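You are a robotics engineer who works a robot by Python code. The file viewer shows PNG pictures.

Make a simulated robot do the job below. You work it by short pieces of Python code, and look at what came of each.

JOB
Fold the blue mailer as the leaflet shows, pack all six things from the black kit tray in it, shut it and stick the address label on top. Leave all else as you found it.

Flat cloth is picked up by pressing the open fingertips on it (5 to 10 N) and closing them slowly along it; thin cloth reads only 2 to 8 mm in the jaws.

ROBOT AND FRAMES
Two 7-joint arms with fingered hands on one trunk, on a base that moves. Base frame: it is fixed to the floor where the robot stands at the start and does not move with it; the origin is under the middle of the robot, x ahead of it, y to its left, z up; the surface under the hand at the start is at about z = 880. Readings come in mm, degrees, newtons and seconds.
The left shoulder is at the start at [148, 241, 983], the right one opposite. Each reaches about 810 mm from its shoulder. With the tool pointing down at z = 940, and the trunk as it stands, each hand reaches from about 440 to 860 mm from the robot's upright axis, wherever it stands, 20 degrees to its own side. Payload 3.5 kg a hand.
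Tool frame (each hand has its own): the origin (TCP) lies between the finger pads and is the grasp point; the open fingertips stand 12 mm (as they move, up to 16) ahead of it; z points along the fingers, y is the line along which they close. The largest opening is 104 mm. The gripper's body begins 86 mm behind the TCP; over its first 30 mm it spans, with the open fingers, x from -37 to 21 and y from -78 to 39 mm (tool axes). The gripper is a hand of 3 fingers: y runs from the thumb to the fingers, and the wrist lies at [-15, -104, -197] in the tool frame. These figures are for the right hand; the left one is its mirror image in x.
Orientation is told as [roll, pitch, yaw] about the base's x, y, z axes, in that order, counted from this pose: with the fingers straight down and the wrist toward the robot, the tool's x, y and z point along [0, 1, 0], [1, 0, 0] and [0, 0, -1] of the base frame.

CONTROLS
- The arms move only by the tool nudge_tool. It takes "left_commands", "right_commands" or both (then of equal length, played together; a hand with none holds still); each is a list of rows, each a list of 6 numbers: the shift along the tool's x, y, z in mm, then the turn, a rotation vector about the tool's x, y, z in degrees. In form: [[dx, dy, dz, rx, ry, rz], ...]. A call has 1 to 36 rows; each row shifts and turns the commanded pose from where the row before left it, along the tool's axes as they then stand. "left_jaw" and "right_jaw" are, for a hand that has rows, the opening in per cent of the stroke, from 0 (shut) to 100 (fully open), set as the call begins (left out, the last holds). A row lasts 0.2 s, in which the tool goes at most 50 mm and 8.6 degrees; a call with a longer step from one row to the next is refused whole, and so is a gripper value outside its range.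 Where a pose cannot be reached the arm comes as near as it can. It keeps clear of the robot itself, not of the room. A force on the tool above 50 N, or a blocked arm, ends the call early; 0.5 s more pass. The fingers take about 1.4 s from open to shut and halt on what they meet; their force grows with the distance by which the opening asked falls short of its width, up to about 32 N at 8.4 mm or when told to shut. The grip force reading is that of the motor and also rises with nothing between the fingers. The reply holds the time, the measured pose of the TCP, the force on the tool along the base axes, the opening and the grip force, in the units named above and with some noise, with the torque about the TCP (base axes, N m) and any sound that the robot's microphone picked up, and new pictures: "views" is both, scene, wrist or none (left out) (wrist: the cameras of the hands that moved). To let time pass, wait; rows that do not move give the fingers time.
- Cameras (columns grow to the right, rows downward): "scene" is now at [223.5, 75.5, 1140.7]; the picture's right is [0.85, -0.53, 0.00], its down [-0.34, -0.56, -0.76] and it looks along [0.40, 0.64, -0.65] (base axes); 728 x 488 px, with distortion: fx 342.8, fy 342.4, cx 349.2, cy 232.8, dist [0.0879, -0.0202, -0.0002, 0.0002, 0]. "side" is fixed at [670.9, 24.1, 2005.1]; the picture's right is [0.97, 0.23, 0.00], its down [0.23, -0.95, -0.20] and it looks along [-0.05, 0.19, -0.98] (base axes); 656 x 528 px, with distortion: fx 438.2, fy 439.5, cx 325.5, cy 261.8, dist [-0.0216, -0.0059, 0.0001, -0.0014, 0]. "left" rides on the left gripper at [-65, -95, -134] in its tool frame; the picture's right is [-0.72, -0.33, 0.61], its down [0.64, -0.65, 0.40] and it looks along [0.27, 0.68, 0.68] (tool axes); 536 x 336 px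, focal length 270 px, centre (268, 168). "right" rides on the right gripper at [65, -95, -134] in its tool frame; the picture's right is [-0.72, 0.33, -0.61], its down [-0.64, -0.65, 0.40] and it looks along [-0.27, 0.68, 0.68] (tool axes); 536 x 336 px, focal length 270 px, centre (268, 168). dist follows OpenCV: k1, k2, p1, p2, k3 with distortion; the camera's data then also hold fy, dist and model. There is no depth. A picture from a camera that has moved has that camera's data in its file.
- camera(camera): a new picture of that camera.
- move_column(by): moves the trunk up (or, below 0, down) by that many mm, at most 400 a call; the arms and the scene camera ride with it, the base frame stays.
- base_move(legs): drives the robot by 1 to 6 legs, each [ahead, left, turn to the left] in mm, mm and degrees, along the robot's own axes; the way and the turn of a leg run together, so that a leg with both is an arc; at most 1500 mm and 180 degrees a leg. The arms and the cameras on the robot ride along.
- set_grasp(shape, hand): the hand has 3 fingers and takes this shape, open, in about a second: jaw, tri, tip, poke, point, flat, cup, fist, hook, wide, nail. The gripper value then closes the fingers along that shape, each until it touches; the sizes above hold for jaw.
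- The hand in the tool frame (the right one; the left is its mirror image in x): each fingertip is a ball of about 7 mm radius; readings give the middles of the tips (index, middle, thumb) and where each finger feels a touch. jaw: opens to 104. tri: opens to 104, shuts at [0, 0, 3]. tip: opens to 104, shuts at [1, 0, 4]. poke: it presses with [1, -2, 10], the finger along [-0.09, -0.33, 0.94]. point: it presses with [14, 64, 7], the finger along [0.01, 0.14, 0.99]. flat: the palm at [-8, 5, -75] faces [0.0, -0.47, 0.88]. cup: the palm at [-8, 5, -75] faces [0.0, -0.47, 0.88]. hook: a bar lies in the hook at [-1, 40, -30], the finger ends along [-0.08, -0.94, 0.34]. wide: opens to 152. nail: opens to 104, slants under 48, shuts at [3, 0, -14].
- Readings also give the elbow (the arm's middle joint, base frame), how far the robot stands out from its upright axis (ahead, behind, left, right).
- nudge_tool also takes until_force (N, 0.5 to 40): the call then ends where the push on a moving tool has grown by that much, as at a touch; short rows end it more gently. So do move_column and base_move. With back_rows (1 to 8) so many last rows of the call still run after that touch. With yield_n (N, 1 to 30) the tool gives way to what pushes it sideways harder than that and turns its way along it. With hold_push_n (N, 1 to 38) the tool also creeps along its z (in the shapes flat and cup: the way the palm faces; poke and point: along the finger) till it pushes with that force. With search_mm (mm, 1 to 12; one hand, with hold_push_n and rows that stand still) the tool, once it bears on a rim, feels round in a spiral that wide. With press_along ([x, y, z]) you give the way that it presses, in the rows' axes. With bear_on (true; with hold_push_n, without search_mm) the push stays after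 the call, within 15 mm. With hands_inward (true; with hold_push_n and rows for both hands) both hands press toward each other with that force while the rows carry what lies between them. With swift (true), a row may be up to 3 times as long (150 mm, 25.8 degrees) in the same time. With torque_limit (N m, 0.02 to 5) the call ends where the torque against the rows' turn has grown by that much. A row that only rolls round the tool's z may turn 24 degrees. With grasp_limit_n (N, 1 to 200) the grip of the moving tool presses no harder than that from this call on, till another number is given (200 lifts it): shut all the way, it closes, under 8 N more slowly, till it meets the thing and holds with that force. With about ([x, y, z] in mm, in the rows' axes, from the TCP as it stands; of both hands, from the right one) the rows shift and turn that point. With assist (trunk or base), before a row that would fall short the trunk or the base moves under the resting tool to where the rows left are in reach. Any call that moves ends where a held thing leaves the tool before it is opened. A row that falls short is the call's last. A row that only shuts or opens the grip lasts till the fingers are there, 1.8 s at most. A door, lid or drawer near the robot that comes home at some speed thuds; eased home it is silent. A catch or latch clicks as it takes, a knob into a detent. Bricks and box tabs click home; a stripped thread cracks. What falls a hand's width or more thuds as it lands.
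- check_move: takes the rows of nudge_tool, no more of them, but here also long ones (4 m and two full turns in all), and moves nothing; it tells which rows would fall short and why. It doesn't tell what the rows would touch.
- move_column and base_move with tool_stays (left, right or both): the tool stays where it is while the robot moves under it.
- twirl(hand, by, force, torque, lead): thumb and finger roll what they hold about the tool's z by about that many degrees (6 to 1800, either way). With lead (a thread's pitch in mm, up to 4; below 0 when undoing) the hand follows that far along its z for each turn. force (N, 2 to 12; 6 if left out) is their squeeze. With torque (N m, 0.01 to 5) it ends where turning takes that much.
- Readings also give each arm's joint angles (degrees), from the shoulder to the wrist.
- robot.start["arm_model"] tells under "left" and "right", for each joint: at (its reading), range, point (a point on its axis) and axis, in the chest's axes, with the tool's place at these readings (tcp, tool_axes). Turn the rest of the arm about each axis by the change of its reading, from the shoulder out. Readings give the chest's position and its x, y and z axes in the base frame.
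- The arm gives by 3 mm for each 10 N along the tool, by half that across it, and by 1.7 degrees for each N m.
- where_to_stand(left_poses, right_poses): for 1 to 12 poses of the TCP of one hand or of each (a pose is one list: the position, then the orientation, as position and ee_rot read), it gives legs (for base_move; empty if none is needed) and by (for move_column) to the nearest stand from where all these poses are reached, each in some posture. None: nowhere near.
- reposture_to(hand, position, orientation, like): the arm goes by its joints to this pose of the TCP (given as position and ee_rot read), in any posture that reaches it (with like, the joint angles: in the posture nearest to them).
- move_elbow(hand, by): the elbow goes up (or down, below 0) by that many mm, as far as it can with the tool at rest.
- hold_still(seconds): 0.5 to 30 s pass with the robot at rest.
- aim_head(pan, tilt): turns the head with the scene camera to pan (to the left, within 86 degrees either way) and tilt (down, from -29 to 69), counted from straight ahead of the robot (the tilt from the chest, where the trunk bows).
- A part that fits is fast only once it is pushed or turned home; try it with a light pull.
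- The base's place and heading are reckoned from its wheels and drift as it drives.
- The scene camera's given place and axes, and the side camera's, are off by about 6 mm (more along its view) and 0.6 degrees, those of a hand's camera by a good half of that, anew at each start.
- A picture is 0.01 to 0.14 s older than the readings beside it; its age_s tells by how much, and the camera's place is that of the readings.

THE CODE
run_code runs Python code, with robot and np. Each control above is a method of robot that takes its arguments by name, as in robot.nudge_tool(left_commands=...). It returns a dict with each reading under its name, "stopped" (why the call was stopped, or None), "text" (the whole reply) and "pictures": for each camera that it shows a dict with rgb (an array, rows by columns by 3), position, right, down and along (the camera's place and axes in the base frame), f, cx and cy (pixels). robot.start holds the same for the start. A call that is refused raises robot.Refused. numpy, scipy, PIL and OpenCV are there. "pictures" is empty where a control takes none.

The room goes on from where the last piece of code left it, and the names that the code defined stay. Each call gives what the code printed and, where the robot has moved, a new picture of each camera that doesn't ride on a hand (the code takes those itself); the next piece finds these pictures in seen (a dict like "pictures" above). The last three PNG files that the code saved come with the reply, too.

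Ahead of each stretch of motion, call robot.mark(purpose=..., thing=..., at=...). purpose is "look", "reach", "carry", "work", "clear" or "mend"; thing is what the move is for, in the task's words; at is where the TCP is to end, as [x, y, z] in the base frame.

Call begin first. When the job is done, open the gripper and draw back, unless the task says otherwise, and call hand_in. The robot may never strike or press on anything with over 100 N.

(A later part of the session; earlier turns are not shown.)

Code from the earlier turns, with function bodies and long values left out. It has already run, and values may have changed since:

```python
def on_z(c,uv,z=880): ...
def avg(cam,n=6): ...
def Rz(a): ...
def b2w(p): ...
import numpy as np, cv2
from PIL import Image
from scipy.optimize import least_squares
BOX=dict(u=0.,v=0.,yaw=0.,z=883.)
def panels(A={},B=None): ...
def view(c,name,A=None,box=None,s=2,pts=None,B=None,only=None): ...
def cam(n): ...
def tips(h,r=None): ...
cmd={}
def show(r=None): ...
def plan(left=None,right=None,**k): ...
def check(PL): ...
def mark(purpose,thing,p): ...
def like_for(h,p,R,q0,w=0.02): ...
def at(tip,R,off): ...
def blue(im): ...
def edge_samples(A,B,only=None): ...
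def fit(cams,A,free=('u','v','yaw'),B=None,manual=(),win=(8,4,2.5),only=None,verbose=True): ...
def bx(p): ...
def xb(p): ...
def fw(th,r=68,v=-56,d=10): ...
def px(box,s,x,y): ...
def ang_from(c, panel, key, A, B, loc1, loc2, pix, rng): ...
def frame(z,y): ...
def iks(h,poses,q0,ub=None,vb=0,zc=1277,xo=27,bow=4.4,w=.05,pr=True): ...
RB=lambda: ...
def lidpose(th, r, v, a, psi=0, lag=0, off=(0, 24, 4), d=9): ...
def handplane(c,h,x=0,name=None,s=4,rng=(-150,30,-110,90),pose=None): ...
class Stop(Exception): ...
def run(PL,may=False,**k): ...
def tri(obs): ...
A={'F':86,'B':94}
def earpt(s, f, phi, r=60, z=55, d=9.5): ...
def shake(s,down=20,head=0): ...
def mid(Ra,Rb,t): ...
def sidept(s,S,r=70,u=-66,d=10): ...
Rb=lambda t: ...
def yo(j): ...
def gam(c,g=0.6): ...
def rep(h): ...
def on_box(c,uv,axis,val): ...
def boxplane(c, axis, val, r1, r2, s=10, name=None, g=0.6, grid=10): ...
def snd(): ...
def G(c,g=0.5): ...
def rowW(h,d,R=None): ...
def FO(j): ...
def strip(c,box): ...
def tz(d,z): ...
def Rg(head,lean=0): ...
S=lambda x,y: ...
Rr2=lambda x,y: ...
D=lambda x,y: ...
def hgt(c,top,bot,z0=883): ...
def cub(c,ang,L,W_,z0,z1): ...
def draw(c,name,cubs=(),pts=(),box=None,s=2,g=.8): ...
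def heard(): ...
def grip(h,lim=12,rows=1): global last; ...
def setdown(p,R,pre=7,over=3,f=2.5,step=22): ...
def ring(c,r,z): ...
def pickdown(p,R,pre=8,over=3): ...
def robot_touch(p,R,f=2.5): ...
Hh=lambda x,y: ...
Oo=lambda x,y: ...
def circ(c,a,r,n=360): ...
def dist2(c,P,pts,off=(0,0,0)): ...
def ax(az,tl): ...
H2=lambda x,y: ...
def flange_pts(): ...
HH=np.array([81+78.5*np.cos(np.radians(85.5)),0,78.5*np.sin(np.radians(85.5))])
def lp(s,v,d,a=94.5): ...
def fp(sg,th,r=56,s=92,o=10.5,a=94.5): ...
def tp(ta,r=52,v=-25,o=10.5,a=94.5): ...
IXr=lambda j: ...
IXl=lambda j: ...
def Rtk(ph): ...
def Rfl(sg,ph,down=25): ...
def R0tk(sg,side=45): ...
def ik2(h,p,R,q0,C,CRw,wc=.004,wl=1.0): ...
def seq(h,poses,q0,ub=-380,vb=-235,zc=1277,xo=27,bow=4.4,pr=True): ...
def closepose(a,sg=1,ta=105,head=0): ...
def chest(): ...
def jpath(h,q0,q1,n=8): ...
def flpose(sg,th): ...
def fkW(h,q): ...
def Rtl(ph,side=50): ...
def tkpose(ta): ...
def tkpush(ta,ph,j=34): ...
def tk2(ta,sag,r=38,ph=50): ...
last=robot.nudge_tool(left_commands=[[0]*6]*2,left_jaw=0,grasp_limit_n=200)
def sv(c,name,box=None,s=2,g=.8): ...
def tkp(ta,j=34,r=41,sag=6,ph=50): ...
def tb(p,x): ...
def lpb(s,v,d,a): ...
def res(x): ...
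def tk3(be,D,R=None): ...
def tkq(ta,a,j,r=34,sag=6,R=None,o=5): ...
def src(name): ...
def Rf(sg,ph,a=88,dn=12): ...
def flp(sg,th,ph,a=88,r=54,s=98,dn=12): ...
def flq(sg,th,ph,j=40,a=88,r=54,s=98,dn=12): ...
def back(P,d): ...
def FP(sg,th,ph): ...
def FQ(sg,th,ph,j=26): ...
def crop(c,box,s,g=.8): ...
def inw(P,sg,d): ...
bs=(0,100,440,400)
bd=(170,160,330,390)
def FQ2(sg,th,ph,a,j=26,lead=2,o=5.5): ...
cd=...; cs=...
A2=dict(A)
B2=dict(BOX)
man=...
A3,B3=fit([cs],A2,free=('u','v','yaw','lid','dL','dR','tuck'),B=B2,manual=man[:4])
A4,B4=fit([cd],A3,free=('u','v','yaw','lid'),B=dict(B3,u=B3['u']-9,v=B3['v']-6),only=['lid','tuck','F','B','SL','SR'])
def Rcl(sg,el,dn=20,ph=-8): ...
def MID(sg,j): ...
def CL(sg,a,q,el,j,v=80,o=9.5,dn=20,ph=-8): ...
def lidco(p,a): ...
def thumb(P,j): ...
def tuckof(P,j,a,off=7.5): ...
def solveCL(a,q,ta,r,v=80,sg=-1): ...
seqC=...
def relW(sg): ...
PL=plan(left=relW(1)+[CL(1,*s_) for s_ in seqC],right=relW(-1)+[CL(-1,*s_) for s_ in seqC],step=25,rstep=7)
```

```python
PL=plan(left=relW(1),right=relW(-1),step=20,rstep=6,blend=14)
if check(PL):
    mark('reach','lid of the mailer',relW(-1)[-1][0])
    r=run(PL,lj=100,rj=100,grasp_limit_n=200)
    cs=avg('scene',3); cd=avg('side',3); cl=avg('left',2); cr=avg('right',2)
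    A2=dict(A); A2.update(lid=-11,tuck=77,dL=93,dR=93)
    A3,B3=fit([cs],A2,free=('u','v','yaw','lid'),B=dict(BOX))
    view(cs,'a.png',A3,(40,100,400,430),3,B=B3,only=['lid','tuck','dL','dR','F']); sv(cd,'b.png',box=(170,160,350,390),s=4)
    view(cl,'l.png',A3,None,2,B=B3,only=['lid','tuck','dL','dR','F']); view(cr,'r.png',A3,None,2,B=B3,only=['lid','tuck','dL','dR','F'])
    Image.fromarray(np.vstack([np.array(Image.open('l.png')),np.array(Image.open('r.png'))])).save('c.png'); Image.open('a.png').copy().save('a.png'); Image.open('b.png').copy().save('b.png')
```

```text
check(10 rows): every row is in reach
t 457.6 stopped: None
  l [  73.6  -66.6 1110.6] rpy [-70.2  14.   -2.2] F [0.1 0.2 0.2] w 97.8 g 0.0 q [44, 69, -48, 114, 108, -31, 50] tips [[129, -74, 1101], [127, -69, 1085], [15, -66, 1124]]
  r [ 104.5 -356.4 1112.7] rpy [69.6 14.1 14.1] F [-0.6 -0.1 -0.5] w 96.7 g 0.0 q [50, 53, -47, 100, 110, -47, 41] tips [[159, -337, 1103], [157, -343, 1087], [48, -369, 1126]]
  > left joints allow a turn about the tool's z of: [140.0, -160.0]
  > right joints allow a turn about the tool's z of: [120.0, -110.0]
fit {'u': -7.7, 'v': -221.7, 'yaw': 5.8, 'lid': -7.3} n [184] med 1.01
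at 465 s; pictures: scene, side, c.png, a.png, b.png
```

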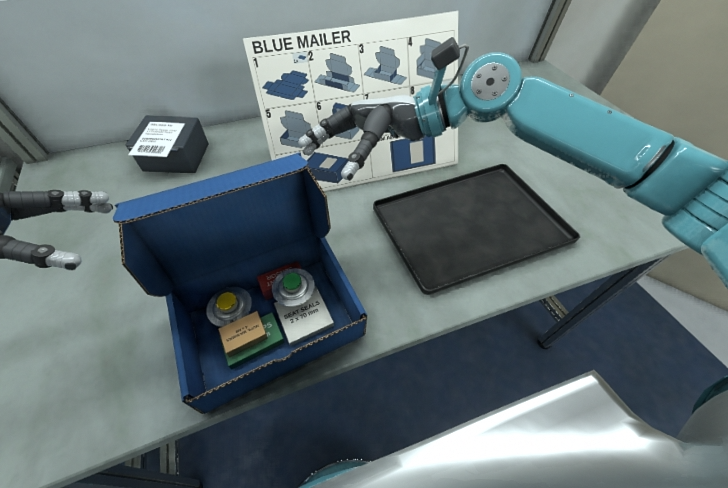

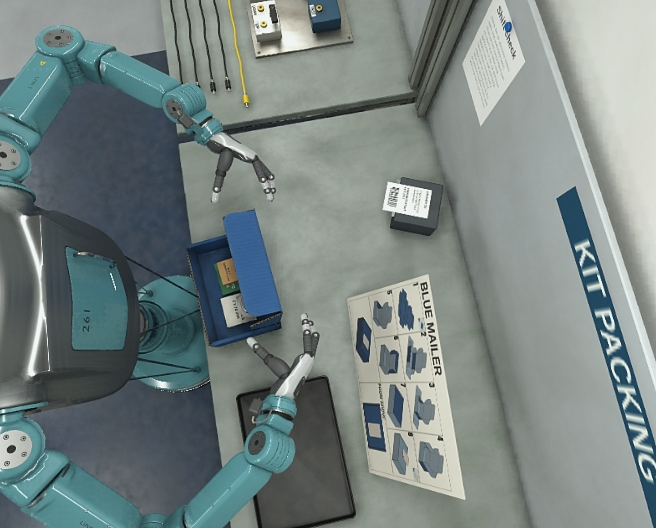

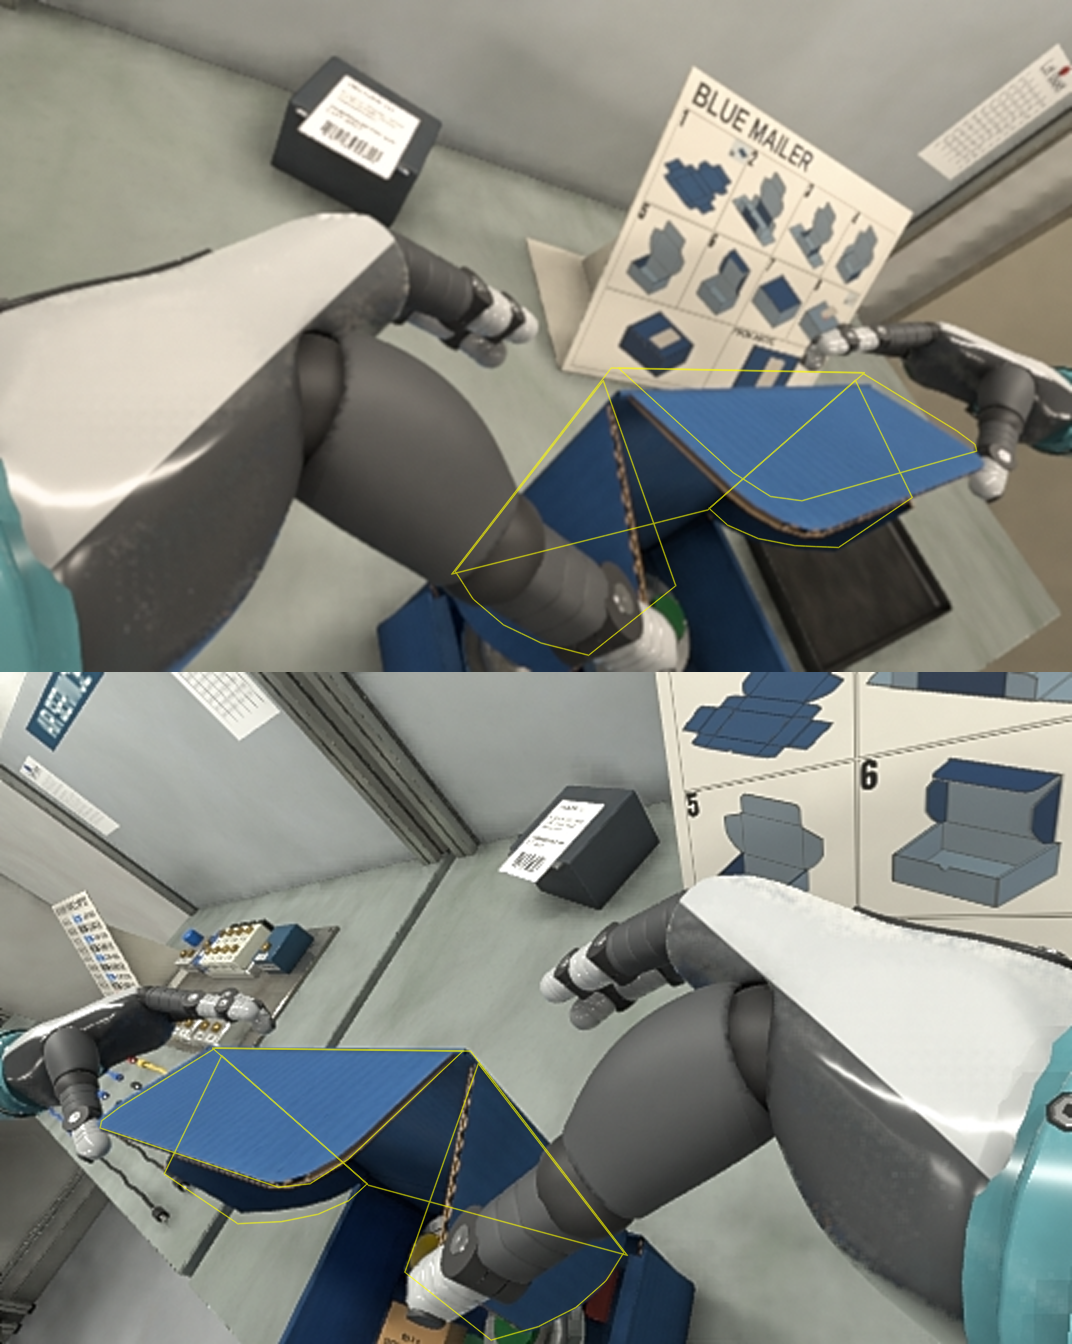

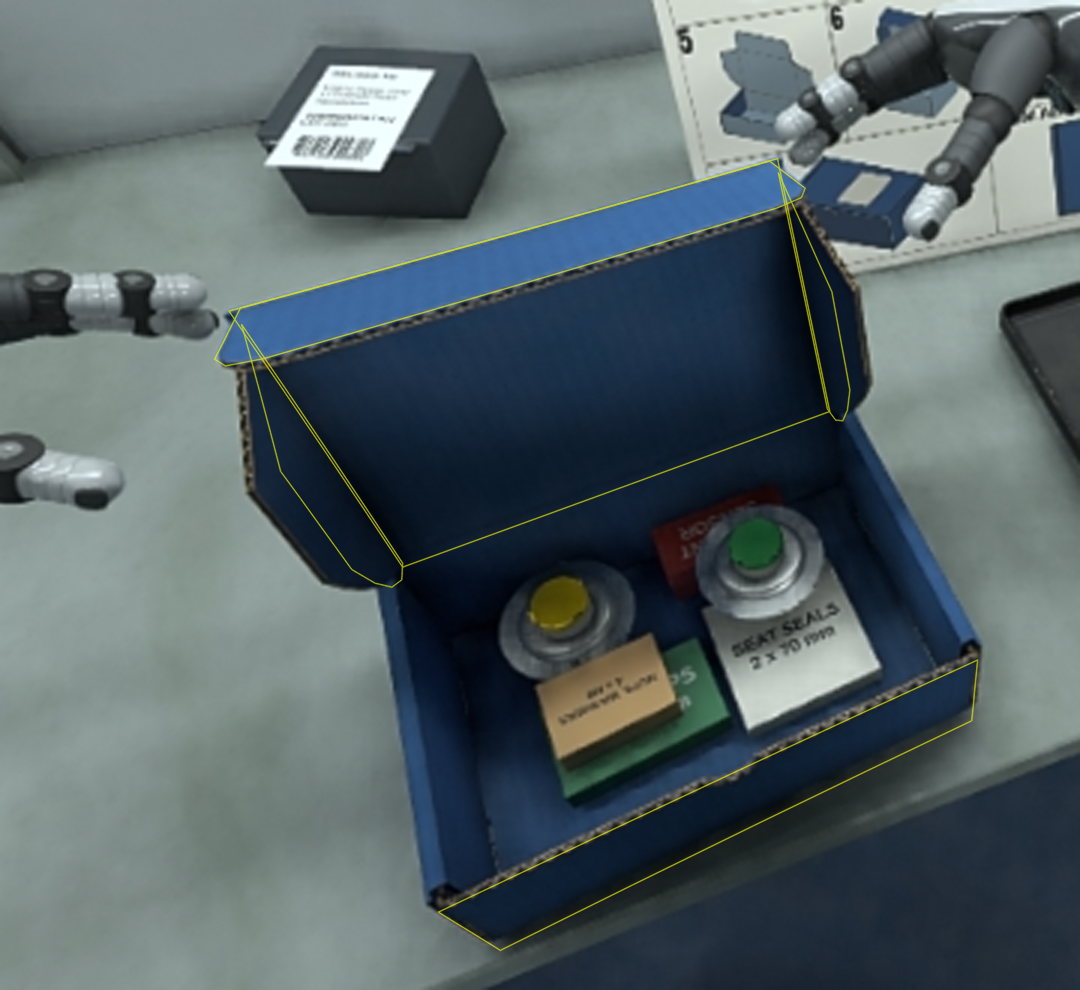

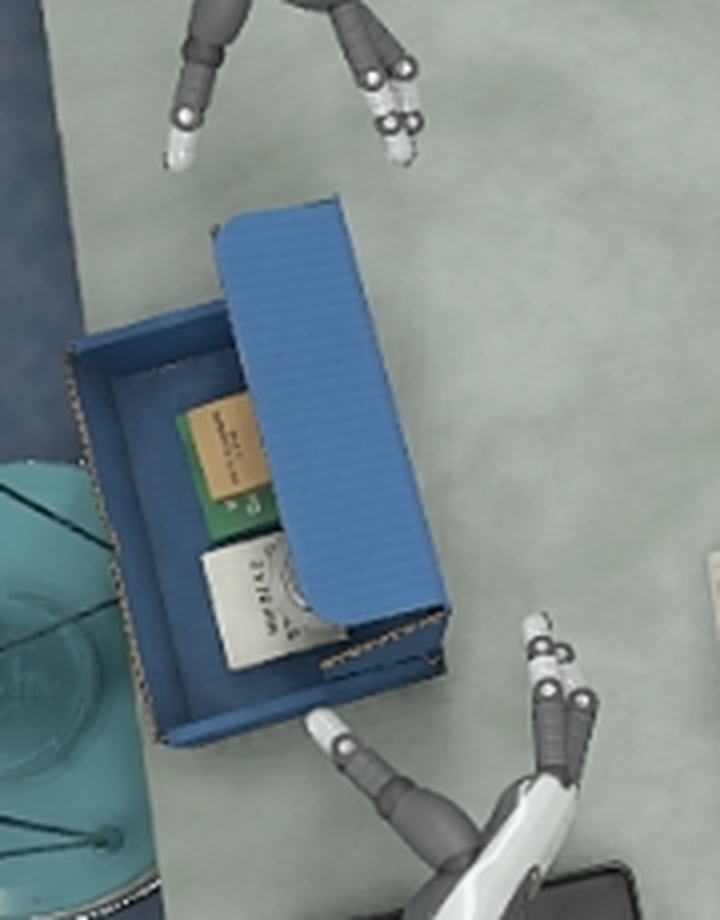

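```python
bs=(40,100,400,430)
man=[(cs,'dL',(287,183),px(bs,3,247,490)),(cs,'dR',(287,-183),px(bs,3,858,284)),(cs,'dL',(230,183),px(bs,3,328,585)),(cs,'dR',(230,-183),px(bs,3,872,385)),(cs,'lid',(318,114),px(bs,3,228,313)),(cs,'lid',(318,-114),px(bs,3,780,158))]
A2=dict(A3); A2.update(dL=82,dR=82)
A3,B3=fit([cs,cr],A2,free=('u','v','yaw','lid','dL','dR','tuck'),B=B3,manual=man)
view(cs,'a.png',A3,bs,3,B=B3,only=['lid','tuck','dL','dR','F','SL','SR','PL','PR'])
# box corners on the top rim, from scene + side
for nm,a1,a2 in (('front-left',(432,905),(70,345)),('front-right',(980,648),(163,745)),('back-right',(848,412),(445,675))):
    p=tri([(cs,px(bs,3,*a1)),(cd,px((170,160,350,390),4,*a2))]); print(nm,p.round(1),xb(p).round(1), xb(b2w(on_z(cs,[px(bs,3,*a1)],962)[0])).round(1) if 1 else '')
```

```text
fit {'u': -6.8, 'v': -221.5, 'yaw': 6.0, 'lid': -7.1, 'dL': 84.3, 'dR': 82.7, 'tuck': 77.2} n [197, 96] med 1.1
  manual res [-0.1 -2.9 -0.7 -1.  -2.1 -2.  -0.  -2.  -0.4 -0.7 -1.6 -0.2]
front-left [ -98.4 -110.   962.9] [-81.8 119.7  79.4] [-81.  123.1  78.5]
front-right [ -74.6 -357.9  965.4] [ -84.1 -129.3   81.9] [ -80.9 -126.5   78.5]
back-right [  92.9 -345.4  949.8] [  83.8 -134.4   66.3] [  77.9 -124.4   78.5]
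at 465 s; pictures: a.png
```

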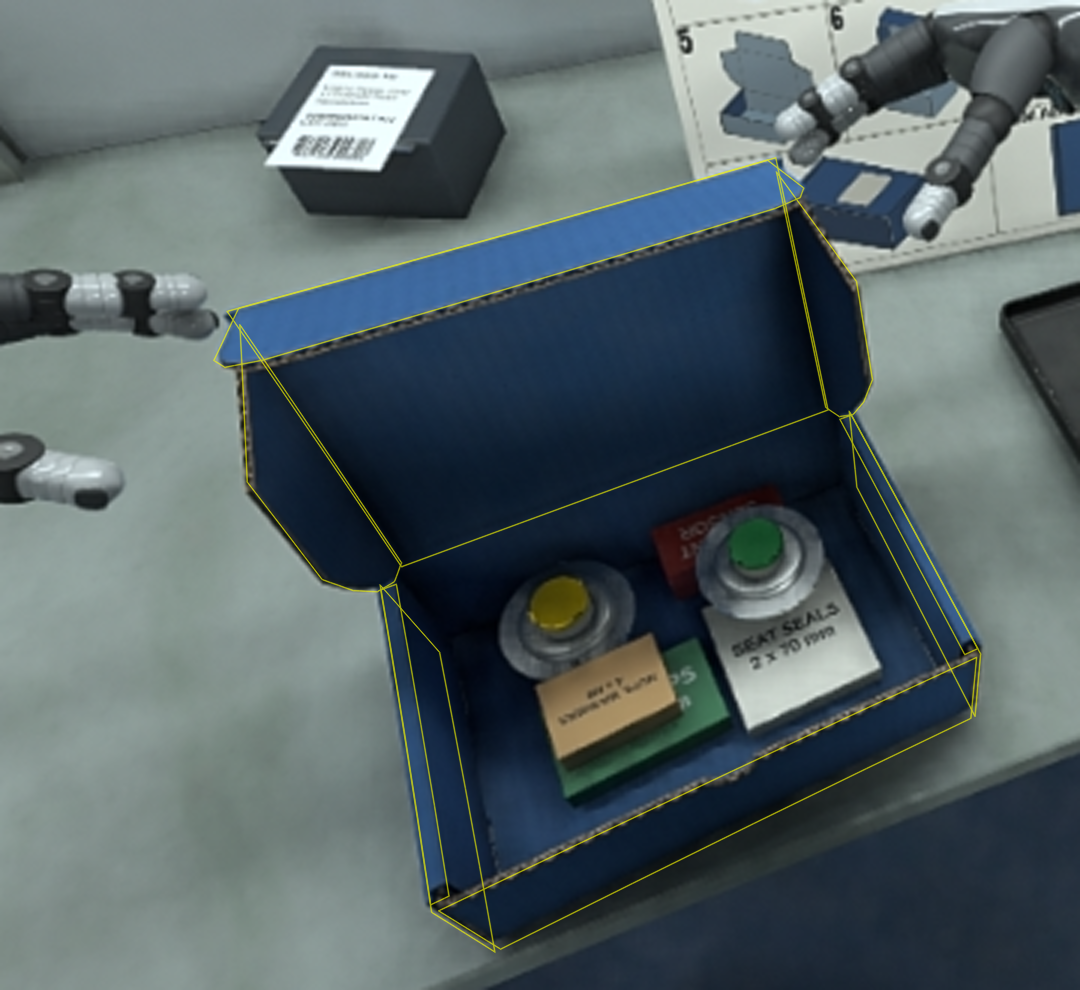

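```python
BOX.update(u=-5,v=-221,yaw=6.0)
ph1={sg:[CL(sg,104,22,-14,100,v=96,o=15),CL(sg,90,27,-14,100,86),CL(sg,75,34,-14,100,84),CL(sg,60,41,-14,100,82)] for sg in (1,-1)}
PL=plan(left=ph1[1],right=ph1[-1],step=13,rstep=6,blend=10)
if check(PL):
    mark('work','lid of the mailer',ph1[-1][-1][0])
    r=run(PL); print(last['left_moment'],last['right_moment'])
    cs=cam('scene'); cd=cam('side'); cr=cam('right')
    sv(cs,'a.png',box=(40,100,460,430),s=3); sv(cd,'b.png',box=(150,160,330,390),s=4); sv(cr,'c.png',s=2)
```

```text
check(14 rows): every row is in reach
t 471.4 stopped: None
  l [ -28.6 -133.1 1090.8] rpy [-70.1  14.   -2.1] F [ 1.9 -0.7  0.6] w 97.2 g 0.1 q [33, 73, -52, 139, 57, -21, 97] tips [[27, -140, 1081], [25, -135, 1065], [-87, -132, 1105]]
  r [ -10.9 -311.2 1091.2] rpy [69.6 14.  14. ] F [1.5 0.5 0.7] w 96.6 g 0.0 q [41, 64, -53, 128, 90, -29, 62] tips [[44, -292, 1082], [41, -298, 1065], [-68, -324, 1104]]
  > left_touch: [-, [14.2, 53.6, 4.9], -]
  > right_touch: [-, [-14.7, 53.4, 4.7], -]
  > left joints allow a turn about the tool's z of: [360.0, -160.0]
  > right joints allow a turn about the tool's z of: [160.0, -10.0]
[0.02, -0.08, -0.02] [0.04, -0.03, -0.05]
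at 474 s; pictures: scene, side, a.png, b.png, c.png
```

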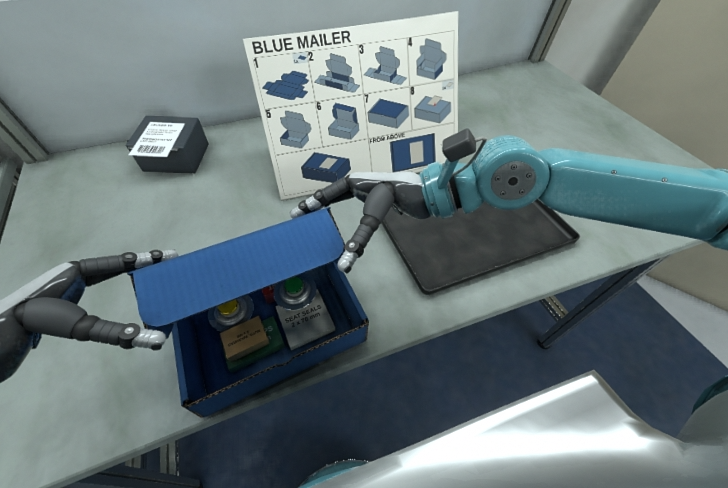

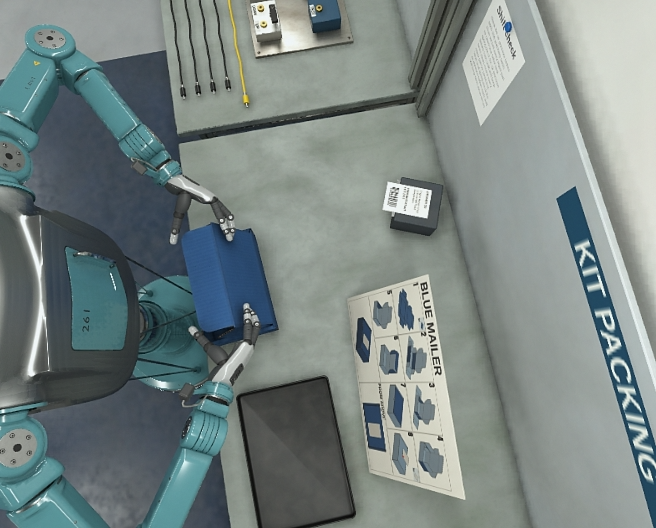

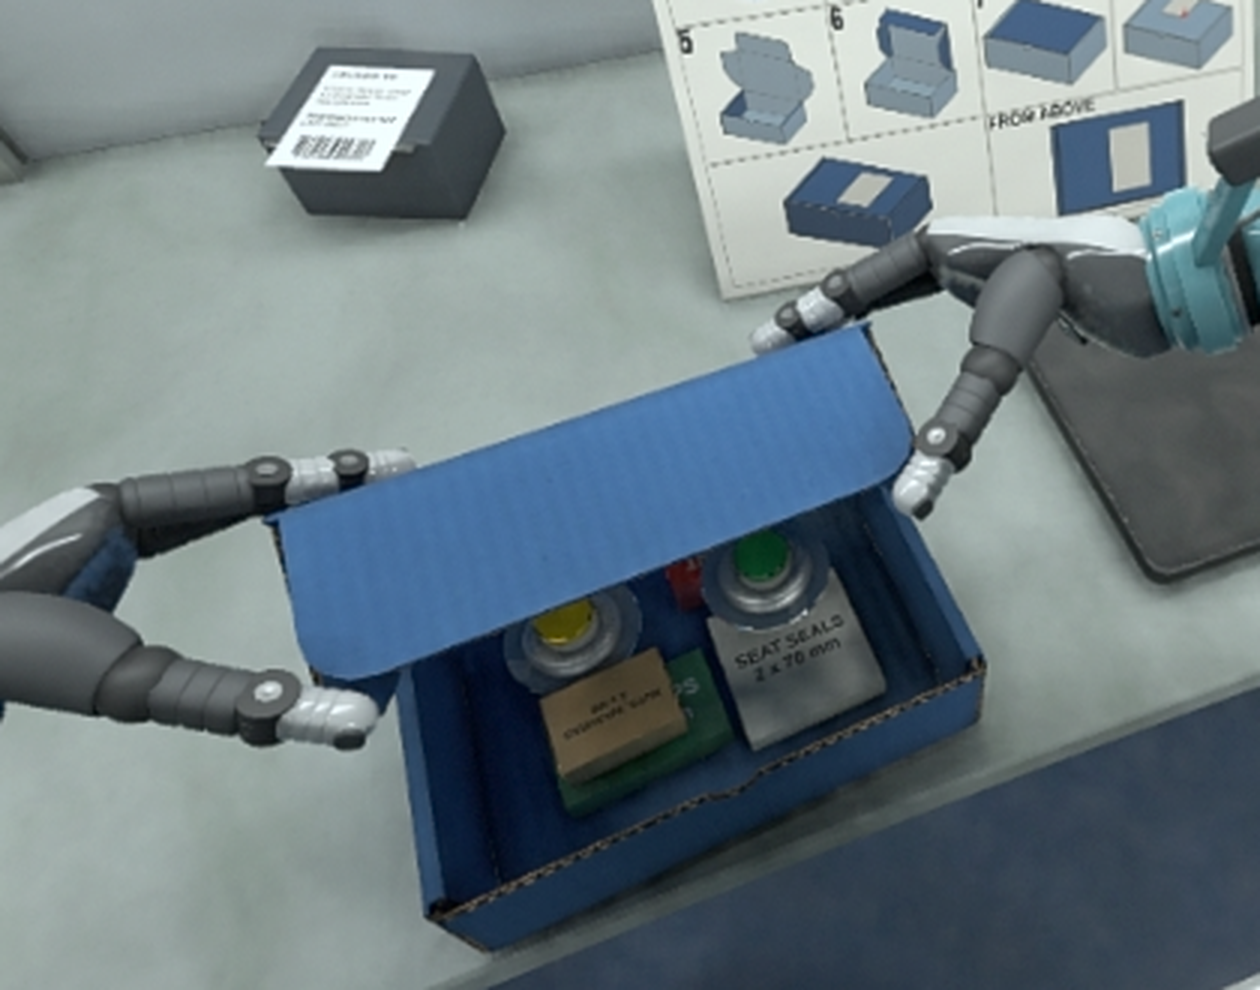

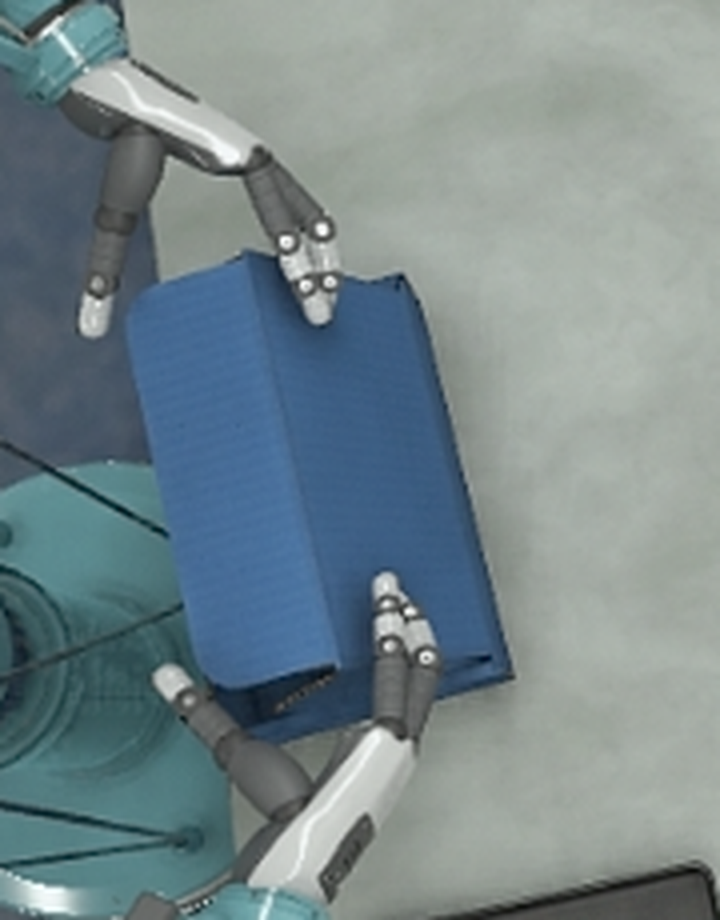

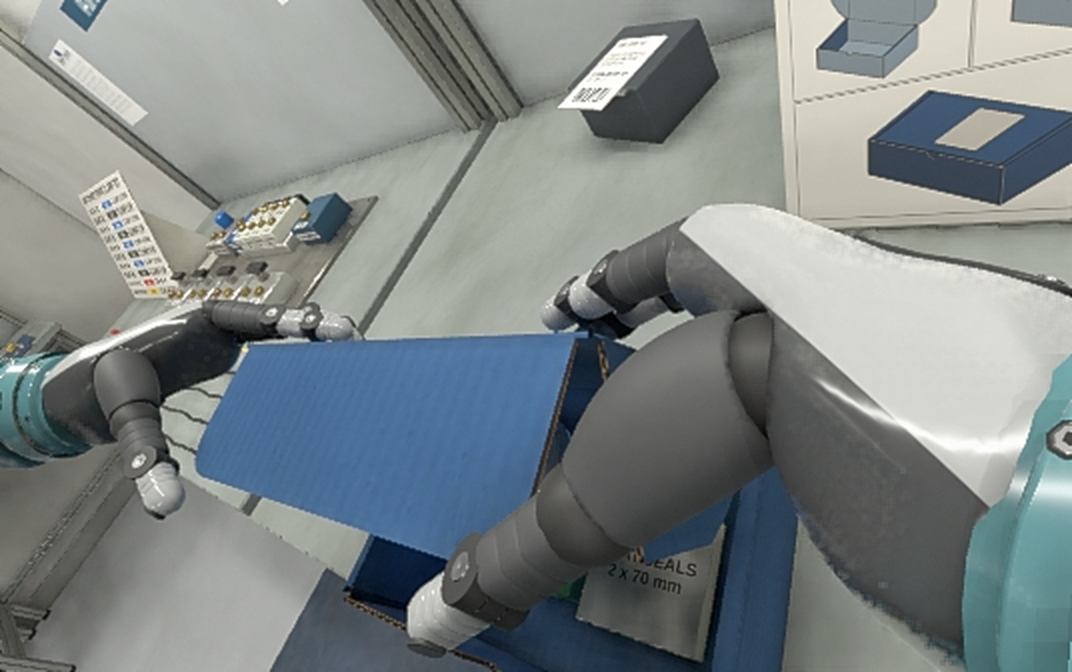

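```python
bs=(40,100,460,430); fb=(0,0,536,336)
A2=dict(A3); A2.update(lid=33,tuck=77,dL=84,dR=84,B=87)
man=[(cs,'lid',(318,114),px(bs,3,266,520)),(cs,'lid',(318,-114),px(bs,3,873,322)),(cr,'lid',(318,-114),px(fb,2,588,333)),(cs,'tuck',(390,93),px(bs,3,365,679))]
A3,B3=fit([cs,cr],A2,free=('u','v','yaw','lid','tuck','B'),B=dict(BOX),manual=man[:3])
view(cs,'a.png',A3,bs,3,B=B3,only=['lid','tuck','dL','dR','F','B']); view(cr,'c.png',A3,None,2,B=B3,only=['lid','tuck','dL','dR','F','B'])
PP=panels(A3,B3); T_=PP['lid'][0]; Tt=PP['tuck'][0]
for h in ('left','right'):
    for t in tips(h): print(h,'lid frame',(np.linalg.inv(T_)@np.r_[t,1])[:3].round(1)-[318,0,0],'tuck frame',(np.linalg.inv(Tt)@np.r_[t,1])[:3].round(1)-[318,0,0])
print('hinge',xb((T_@[159.5,0,0,1])[:3]).round(1),'a',180-A3['B']-A3['lid'])
```

```text
fit {'u': -13.8, 'v': -221.8, 'yaw': 4.7, 'lid': 29.6, 'tuck': 73.7, 'B': 84.1} n [146, 81] med 0.83
  manual res [-0.8 -1.2 -2.5  0.1  0.2 -0.5]
left lid frame [-32.   78.1 -10.1] tuck frame [-18.7  78.1  27.9]
left lid frame [-46.5  83.5  -2. ] tuck frame [-15.   83.5  44.1]
left lid frame [34.7 95.6 83.8] tuck frame [90.1 95.6 -9.8]
right lid frame [-33.3 -75.  -14.4] tuck frame [-23.1 -75.   27.9]
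right lid frame [-47.3 -80.6  -4.9] tuck frame [-17.9 -80.6  44. ]
right lid frame [ 32.8 -97.6  81. ] tuck frame [ 87.  -97.6  -8.8]
hinge [80.2 -2.  78.1] a 66.30312800375859
at 474 s; pictures: a.png, c.png
```

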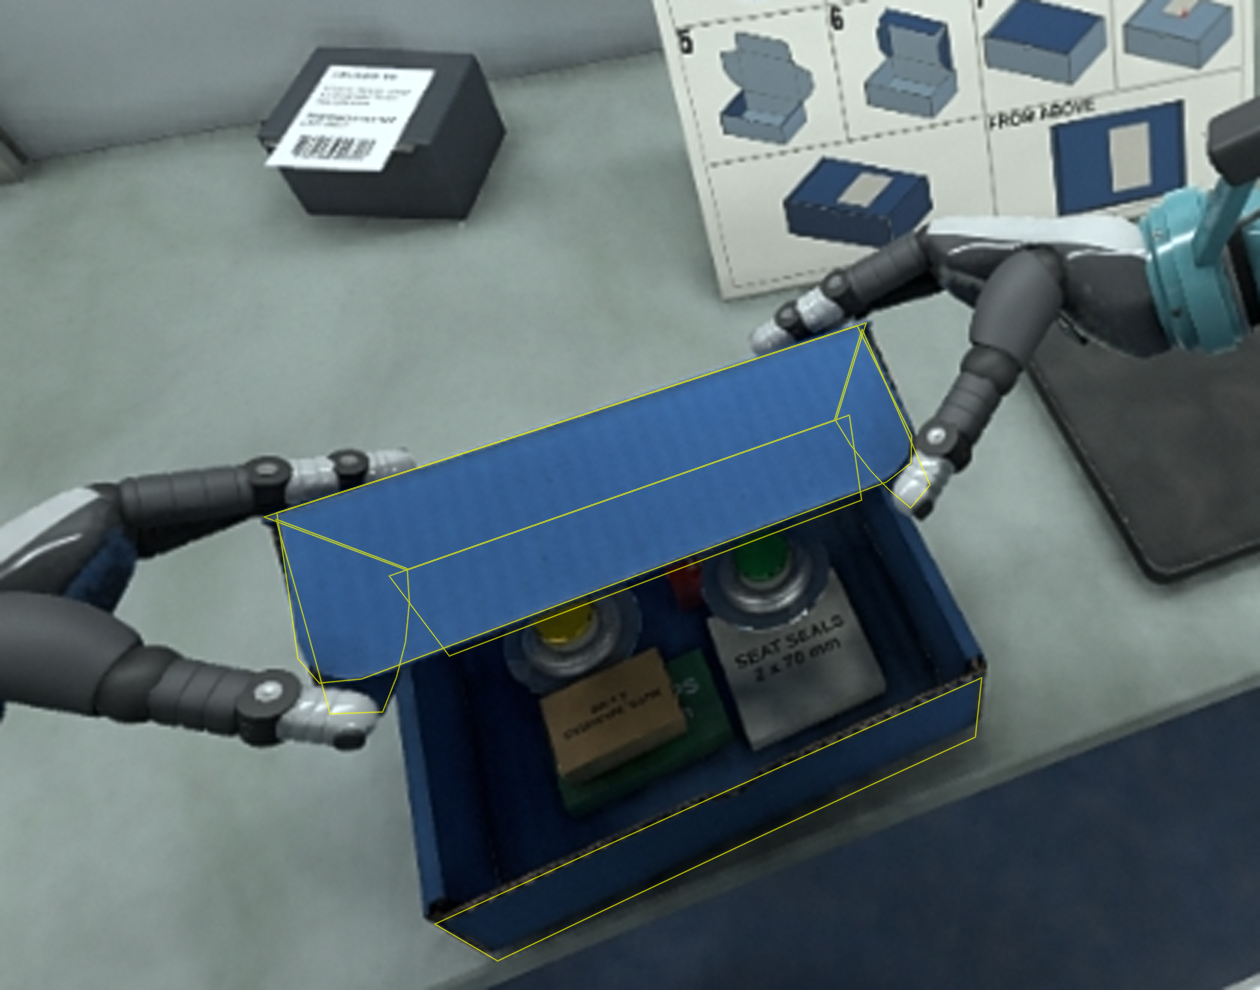

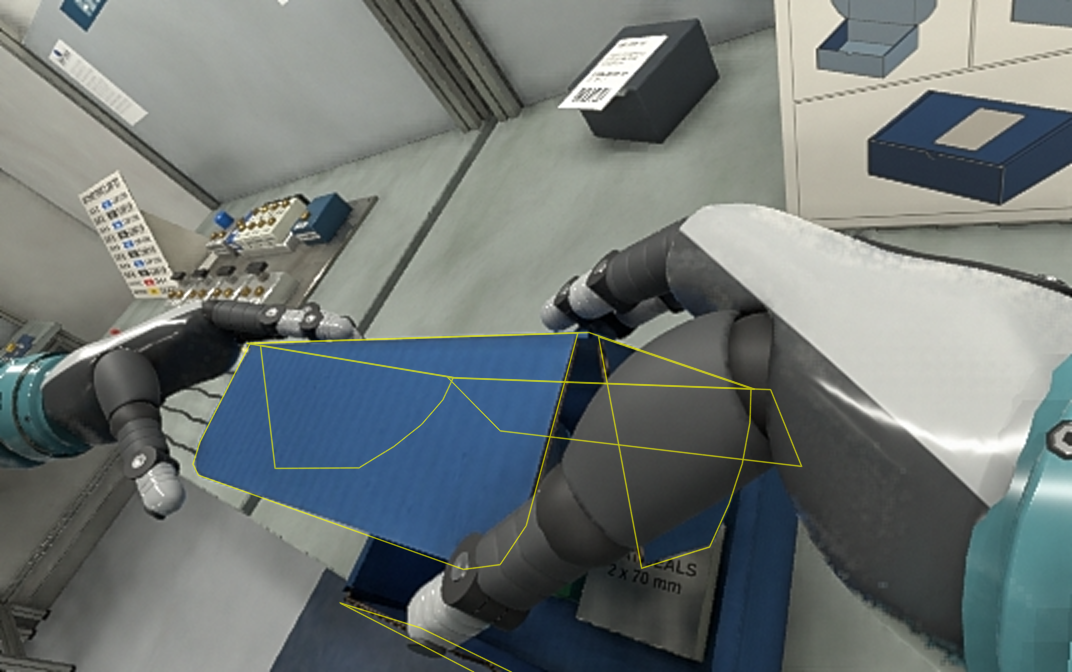

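```python
BOX.update(u=-7.5,v=-221.3,yaw=5.5); HH0=HH.copy(); HH=np.array([83.,0,77.])
def CL(sg,a,q,el,j,v=80,o=5.5,dn=22,ph=-8):
    return at(lp(158.5-q,sg*v,-o,a),Rcl(sg,el,dn,ph),MID(sg,j))
for h,sg in (('left',1),('right',-1)):
    print(h,[lidco(t,65).round(1) for t in tips(h)])
def tf(P,j,a,ta=73):
    al,v_,d_=lidco(thumb(P,j),a); t=np.radians(ta); return round(al*np.cos(t)+d_*np.sin(t)),round(al*np.sin(t)-d_*np.cos(t))
for s_ in ((54,44,-20,100),(52,45,-18,85),(50,47,-12,68),(45,50,2,58),(40,54,16,54)):
    P=CL(-1,*s_); print(s_,'r,out',tf(P,s_[3],s_[0]),'tuck',[float(x) for x in tuckof(P,s_[3],s_[0])],xb(P[0]).round())
for s_ in ((50,47,68,46),(40,54,106,44),(22,54,106,44)): print(s_,solveCL(*s_).round(1))
```

```text
left [array([-31.7,  77.5, -14.2]), array([-46. ,  82.9,  -5.9]), array([37.1, 96.7, 77.9])]
right [array([-32.1, -75.6, -16.4]), array([-45.8, -81.3,  -6.5]), array([ 36.3, -96.6,  77.7])]
(54, 44, -20, 100) r,out (66, 42) tuck [46.1, 78.4, -92.0] [-31. -87. 204.]
(52, 45, -18, 85) r,out (54, 32) tuck [49.7, 62.4, -90.0] [-27. -86. 197.]
(50, 47, -12, 68) r,out (44, 14) tuck [64.4, 46.1, -89.0] [-23. -85. 186.]
(45, 50, 2, 58) r,out (43, -4) tuck [88.1, 42.1, -88.0] [-27. -85. 168.]
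(40, 54, 16, 54) r,out (43, -19) tuck [105.9, 46.9, -87.0] [-30. -85. 150.]
(50, 47, 68, 46) [-10.1  66.7]
(40, 54, 106, 44) [14.2 52.5]
(22, 54, 106, 44) [32.2 52.4]
at 474 s; pictures: none, as the robot has not moved
```

```python
def both(ws,**k): return plan(left=[CL(1,*w) for w in ws],right=[CL(-1,*w) for w in ws],**k)
PL=both([(57,44,-17,100),(50,47,-10,66),(45,50,2,56),(40,54,14,53)],step=8,rstep=5)
if check(PL):
    mark('work','lid of the mailer: tuck flap in',CL(-1,40,54,14,53)[0])
    run(both([(57,44,-17,100)],step=12,rstep=5),quiet=True)
    run(both([(50,47,-10,66)],n=3,ease=False),lj=66,rj=66,quiet=True); show()
    run(both([(45,50,2,56),(40,54,14,53)],step=8,rstep=5),lj=53,rj=53); print(last['left_moment'],last['right_moment'])
    cs=cam('scene'); cd=cam('side'); cr=cam('right'); cl=cam('left')
    sv(cs,'a.png',box=(60,180,460,470),s=3); sv(cd,'b.png',box=(130,180,310,400),s=4); Image.fromarray(np.vstack([G(cl,.8),G(cr,.8)])).resize((1072,1344)).save('c.png')
```

```text
check(11 rows): every row is in reach
t 478.4 stopped: None
  l [ -38.4 -138.4 1068.4] rpy [-68.2  10.   -2.7] F [ 0.6 -4.5  0. ] w 34.4 g 20.6 q [27, 71, -51, 139, 46, -20, 98] tips [[-10, -147, 1067], [-1, -141, 1050], [-53, -140, 1071]]
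  r [ -23.5 -306.5 1068.9] rpy [68.1 10.  13.9] F [-0.2  5.   1.3] w 37.2 g 23.6 q [37, 65, -56, 129, 83, -24, 61] tips [[1, -294, 1067], [13, -297, 1052], [-40, -307, 1072]]
  > left_touch: [[-3.0, 25.4, 6.8], [12.7, 34.5, 6.1], [0.1, -9.1, 1.5]]
  > right_touch: [[4.7, 22.8, 6.2], -, [-0.1, -10.1, 3.3]]
  > left joints allow a turn about the tool's z of: [360.0, -170.0]
  > right joints allow a turn about the tool's z of: [170.0, 0.0]
t 480.5 stopped: None
  l [ -47.7 -141.4 1042.7] rpy [-67.8 -13.5  -1.4] F [-6.1 -6.3 19.6] w 55.3 g 23.6 q [-4, 60, -32, 135, 12, -6, 94] tips [[-11, -148, 1056], [-3, -141, 1041], [-69, -145, 1050]]
  r [ -33.  -310.4 1042. ] rpy [ 67.8 -14.   12.2] F [-5.6  6.9 22.7] w 54.6 g 19.5 q [11, 60, -41, 127, 111, -9, 0] tips [[3, -297, 1055], [11, -302, 1041], [-54, -311, 1051]]
  > left_touch: [[-5.8, 35.1, 4.2], [11.9, 38.8, 5.1], [-4.3, -33.1, -34.3]]
  > right_touch: [[5.3, 35.6, 4.4], [-11.0, 39.3, 5.1], [4.3, -33.1, -34.9]]
  > left joints allow a turn about the tool's z of: [290.0, -40.0]
  > right joints allow a turn about the tool's z of: [0.0, -190.0]
[0.32, 0.51, 1.58] [-0.54, -0.16, -1.59]
at 480 s; pictures: scene, side, a.png, b.png, c.png
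```

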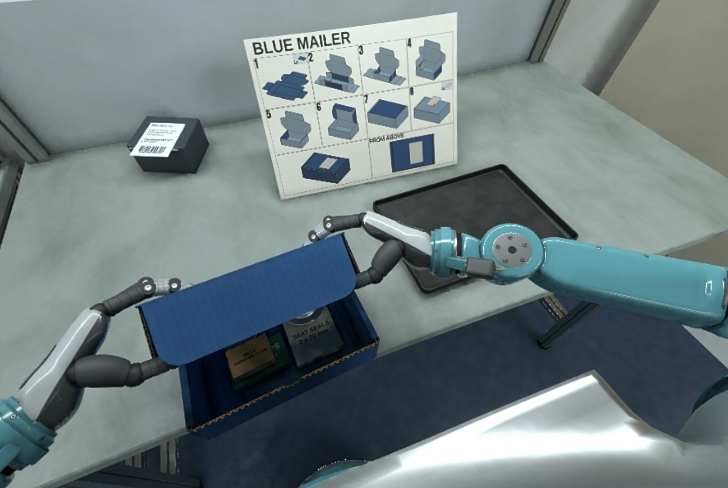

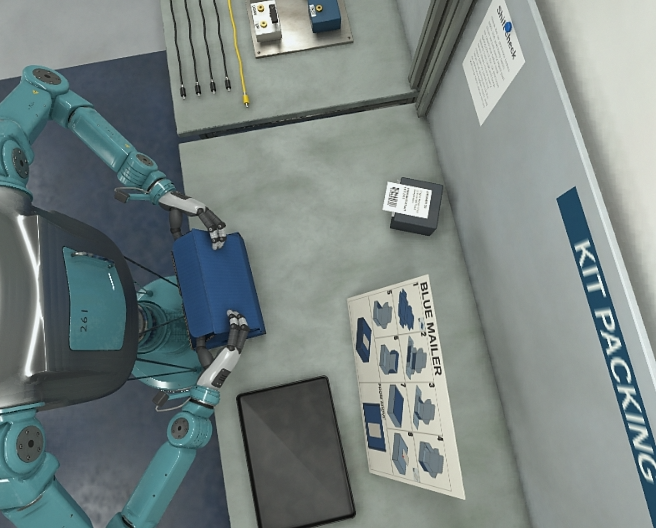

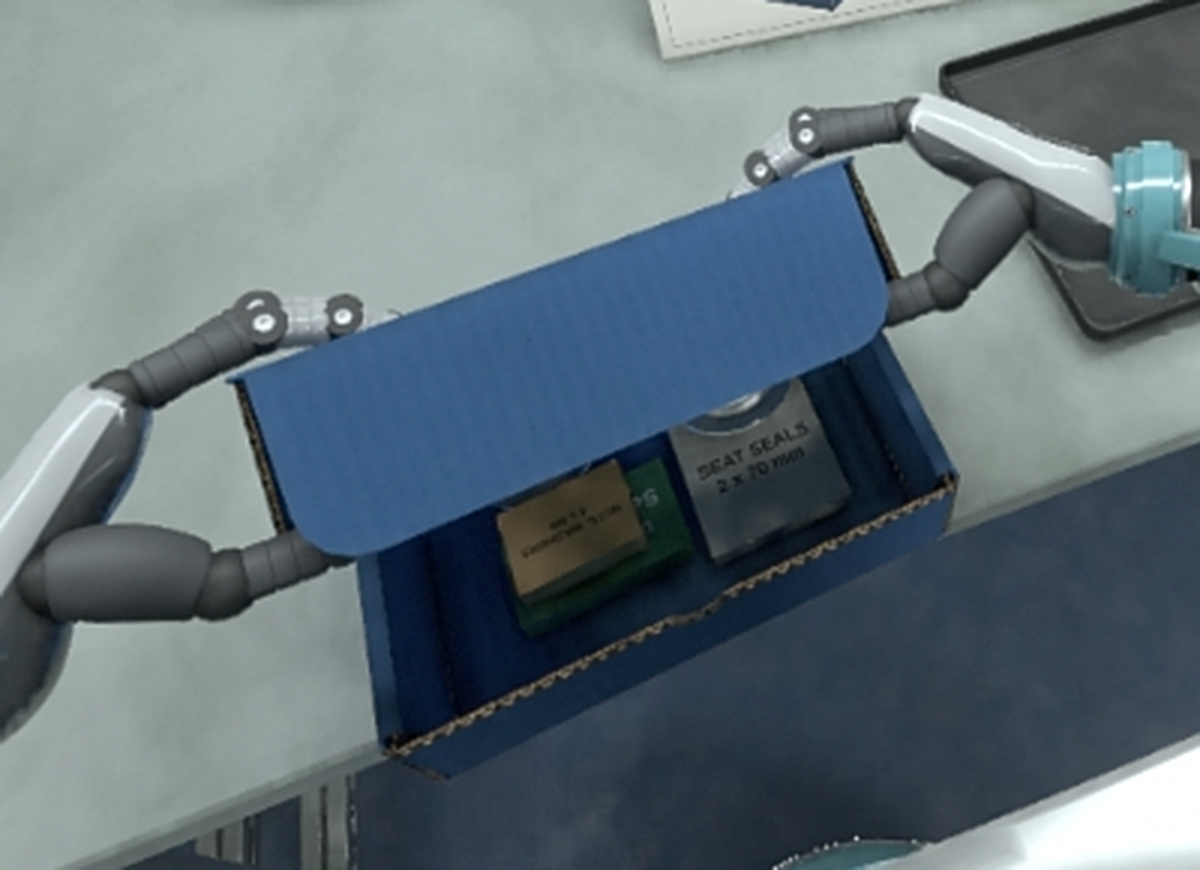

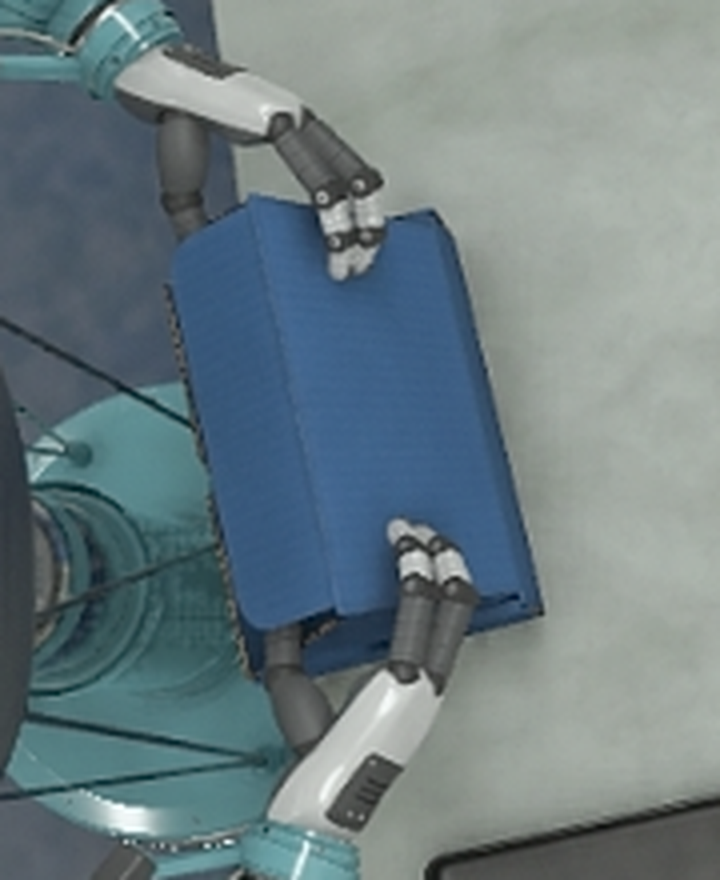

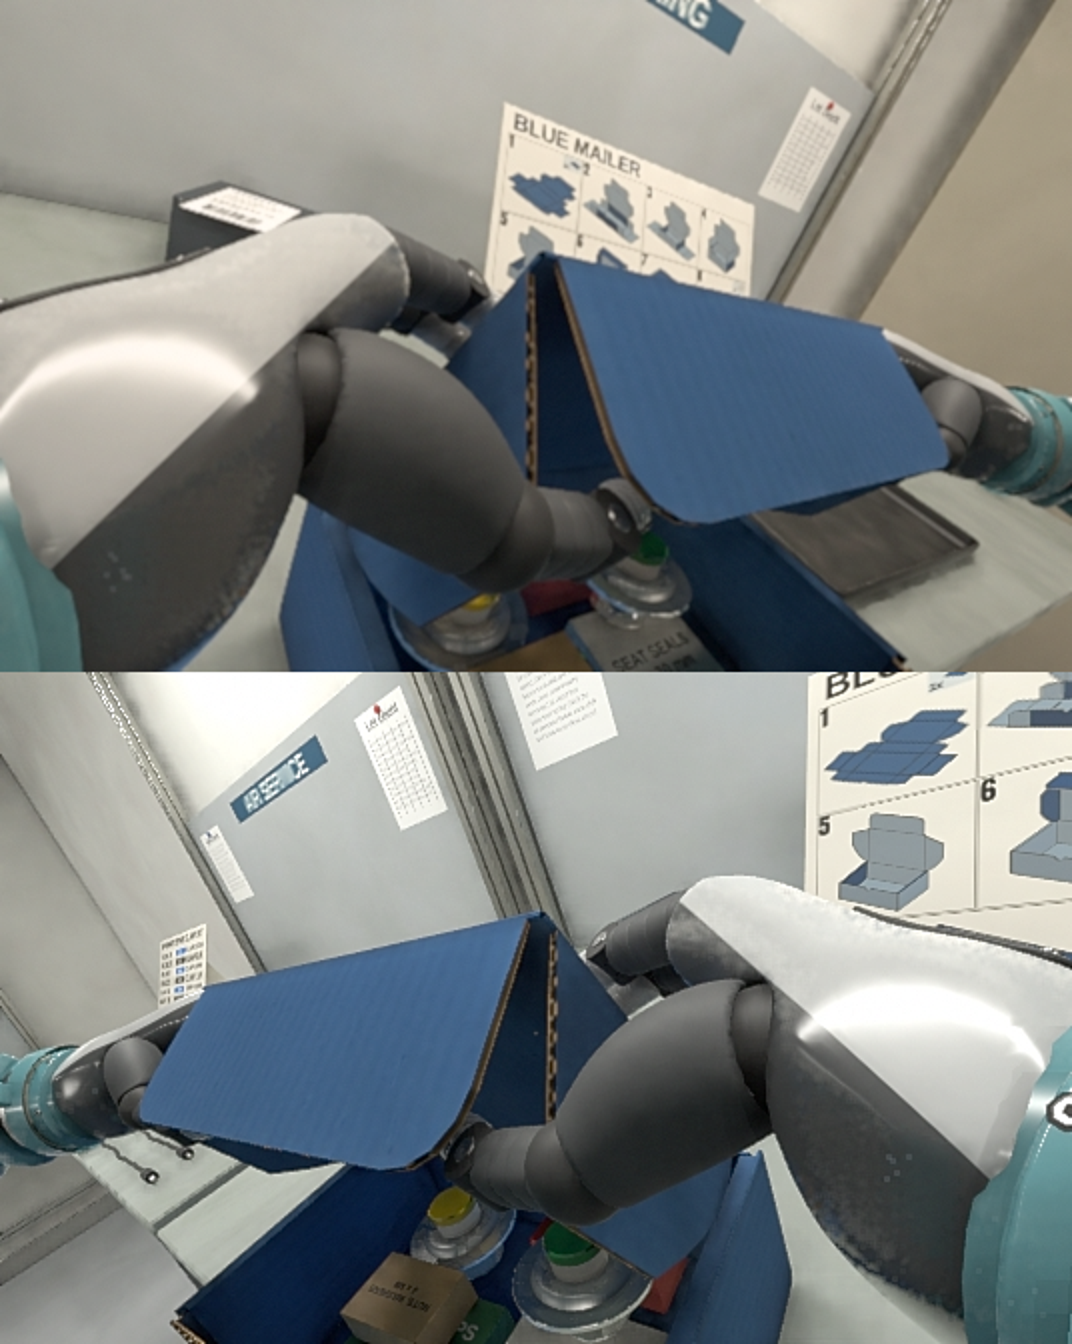

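```python
cs=avg('scene',2); cd=avg('side',3); cr=avg('right',3); cl=avg('left',3)
bs=(60,180,460,470); fb=(0,0,536,336)
A2=dict(A3); A2.update(lid=27,tuck=72,dL=84,dR=84,B=90); B2=dict(BOX); B2.update(u=-38)
man=[(cs,'lid',(318,114),px(bs,3,228,381)),(cs,'lid',(318,-114),px(bs,3,853,157)),(cr,'lid',(318,-114),px(fb,2,543,913-672)),(cs,'F',(-159.5,122),px(bs,3,388,750)),(cs,'F',(-159.5,-122),px(bs,3,954,484)),(cr,'dR',(287,-183),px(fb,2,555,1180-672))]
A3,B3=fit([cs,cr],A2,free=('u','v','yaw','lid','tuck'),B=B2,manual=man[:5])
print(A3['lid'],B3)
view(cr,'c.png',A3,(200,100,460,336),4,B=B3,only=['lid','tuck','dR','PR','SR'])
sv(cr,'a.png',box=(200,100,460,336),s=4,g=.6)
Image.fromarray(np.hstack([crop(cl,(110,110,350,336),3,.55),crop(cd,(190,300,280,375),9,.6)[:678] if 0 else np.array(Image.fromarray(crop(cd,(190,300,280,375),9,.6)).resize((810,678)))])).save('b.png')
```

```text
fit {'u': -42.7, 'v': -227.5, 'yaw': 4.0, 'lid': 26.2, 'tuck': 83.0} n [94, 95] med 1.02
  manual res [ 0.3 -4.   0.4 -0.2  0.4 -1.5  0.9 -1.2 -0.2  1.9]
26.232661074727062 {'u': np.float64(-42.72181278145664), 'v': np.float64(-227.52767251105098), 'yaw': np.float64(3.9759454256499764), 'z': 883.5}
at 480 s; pictures: c.png, a.png, b.png
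```

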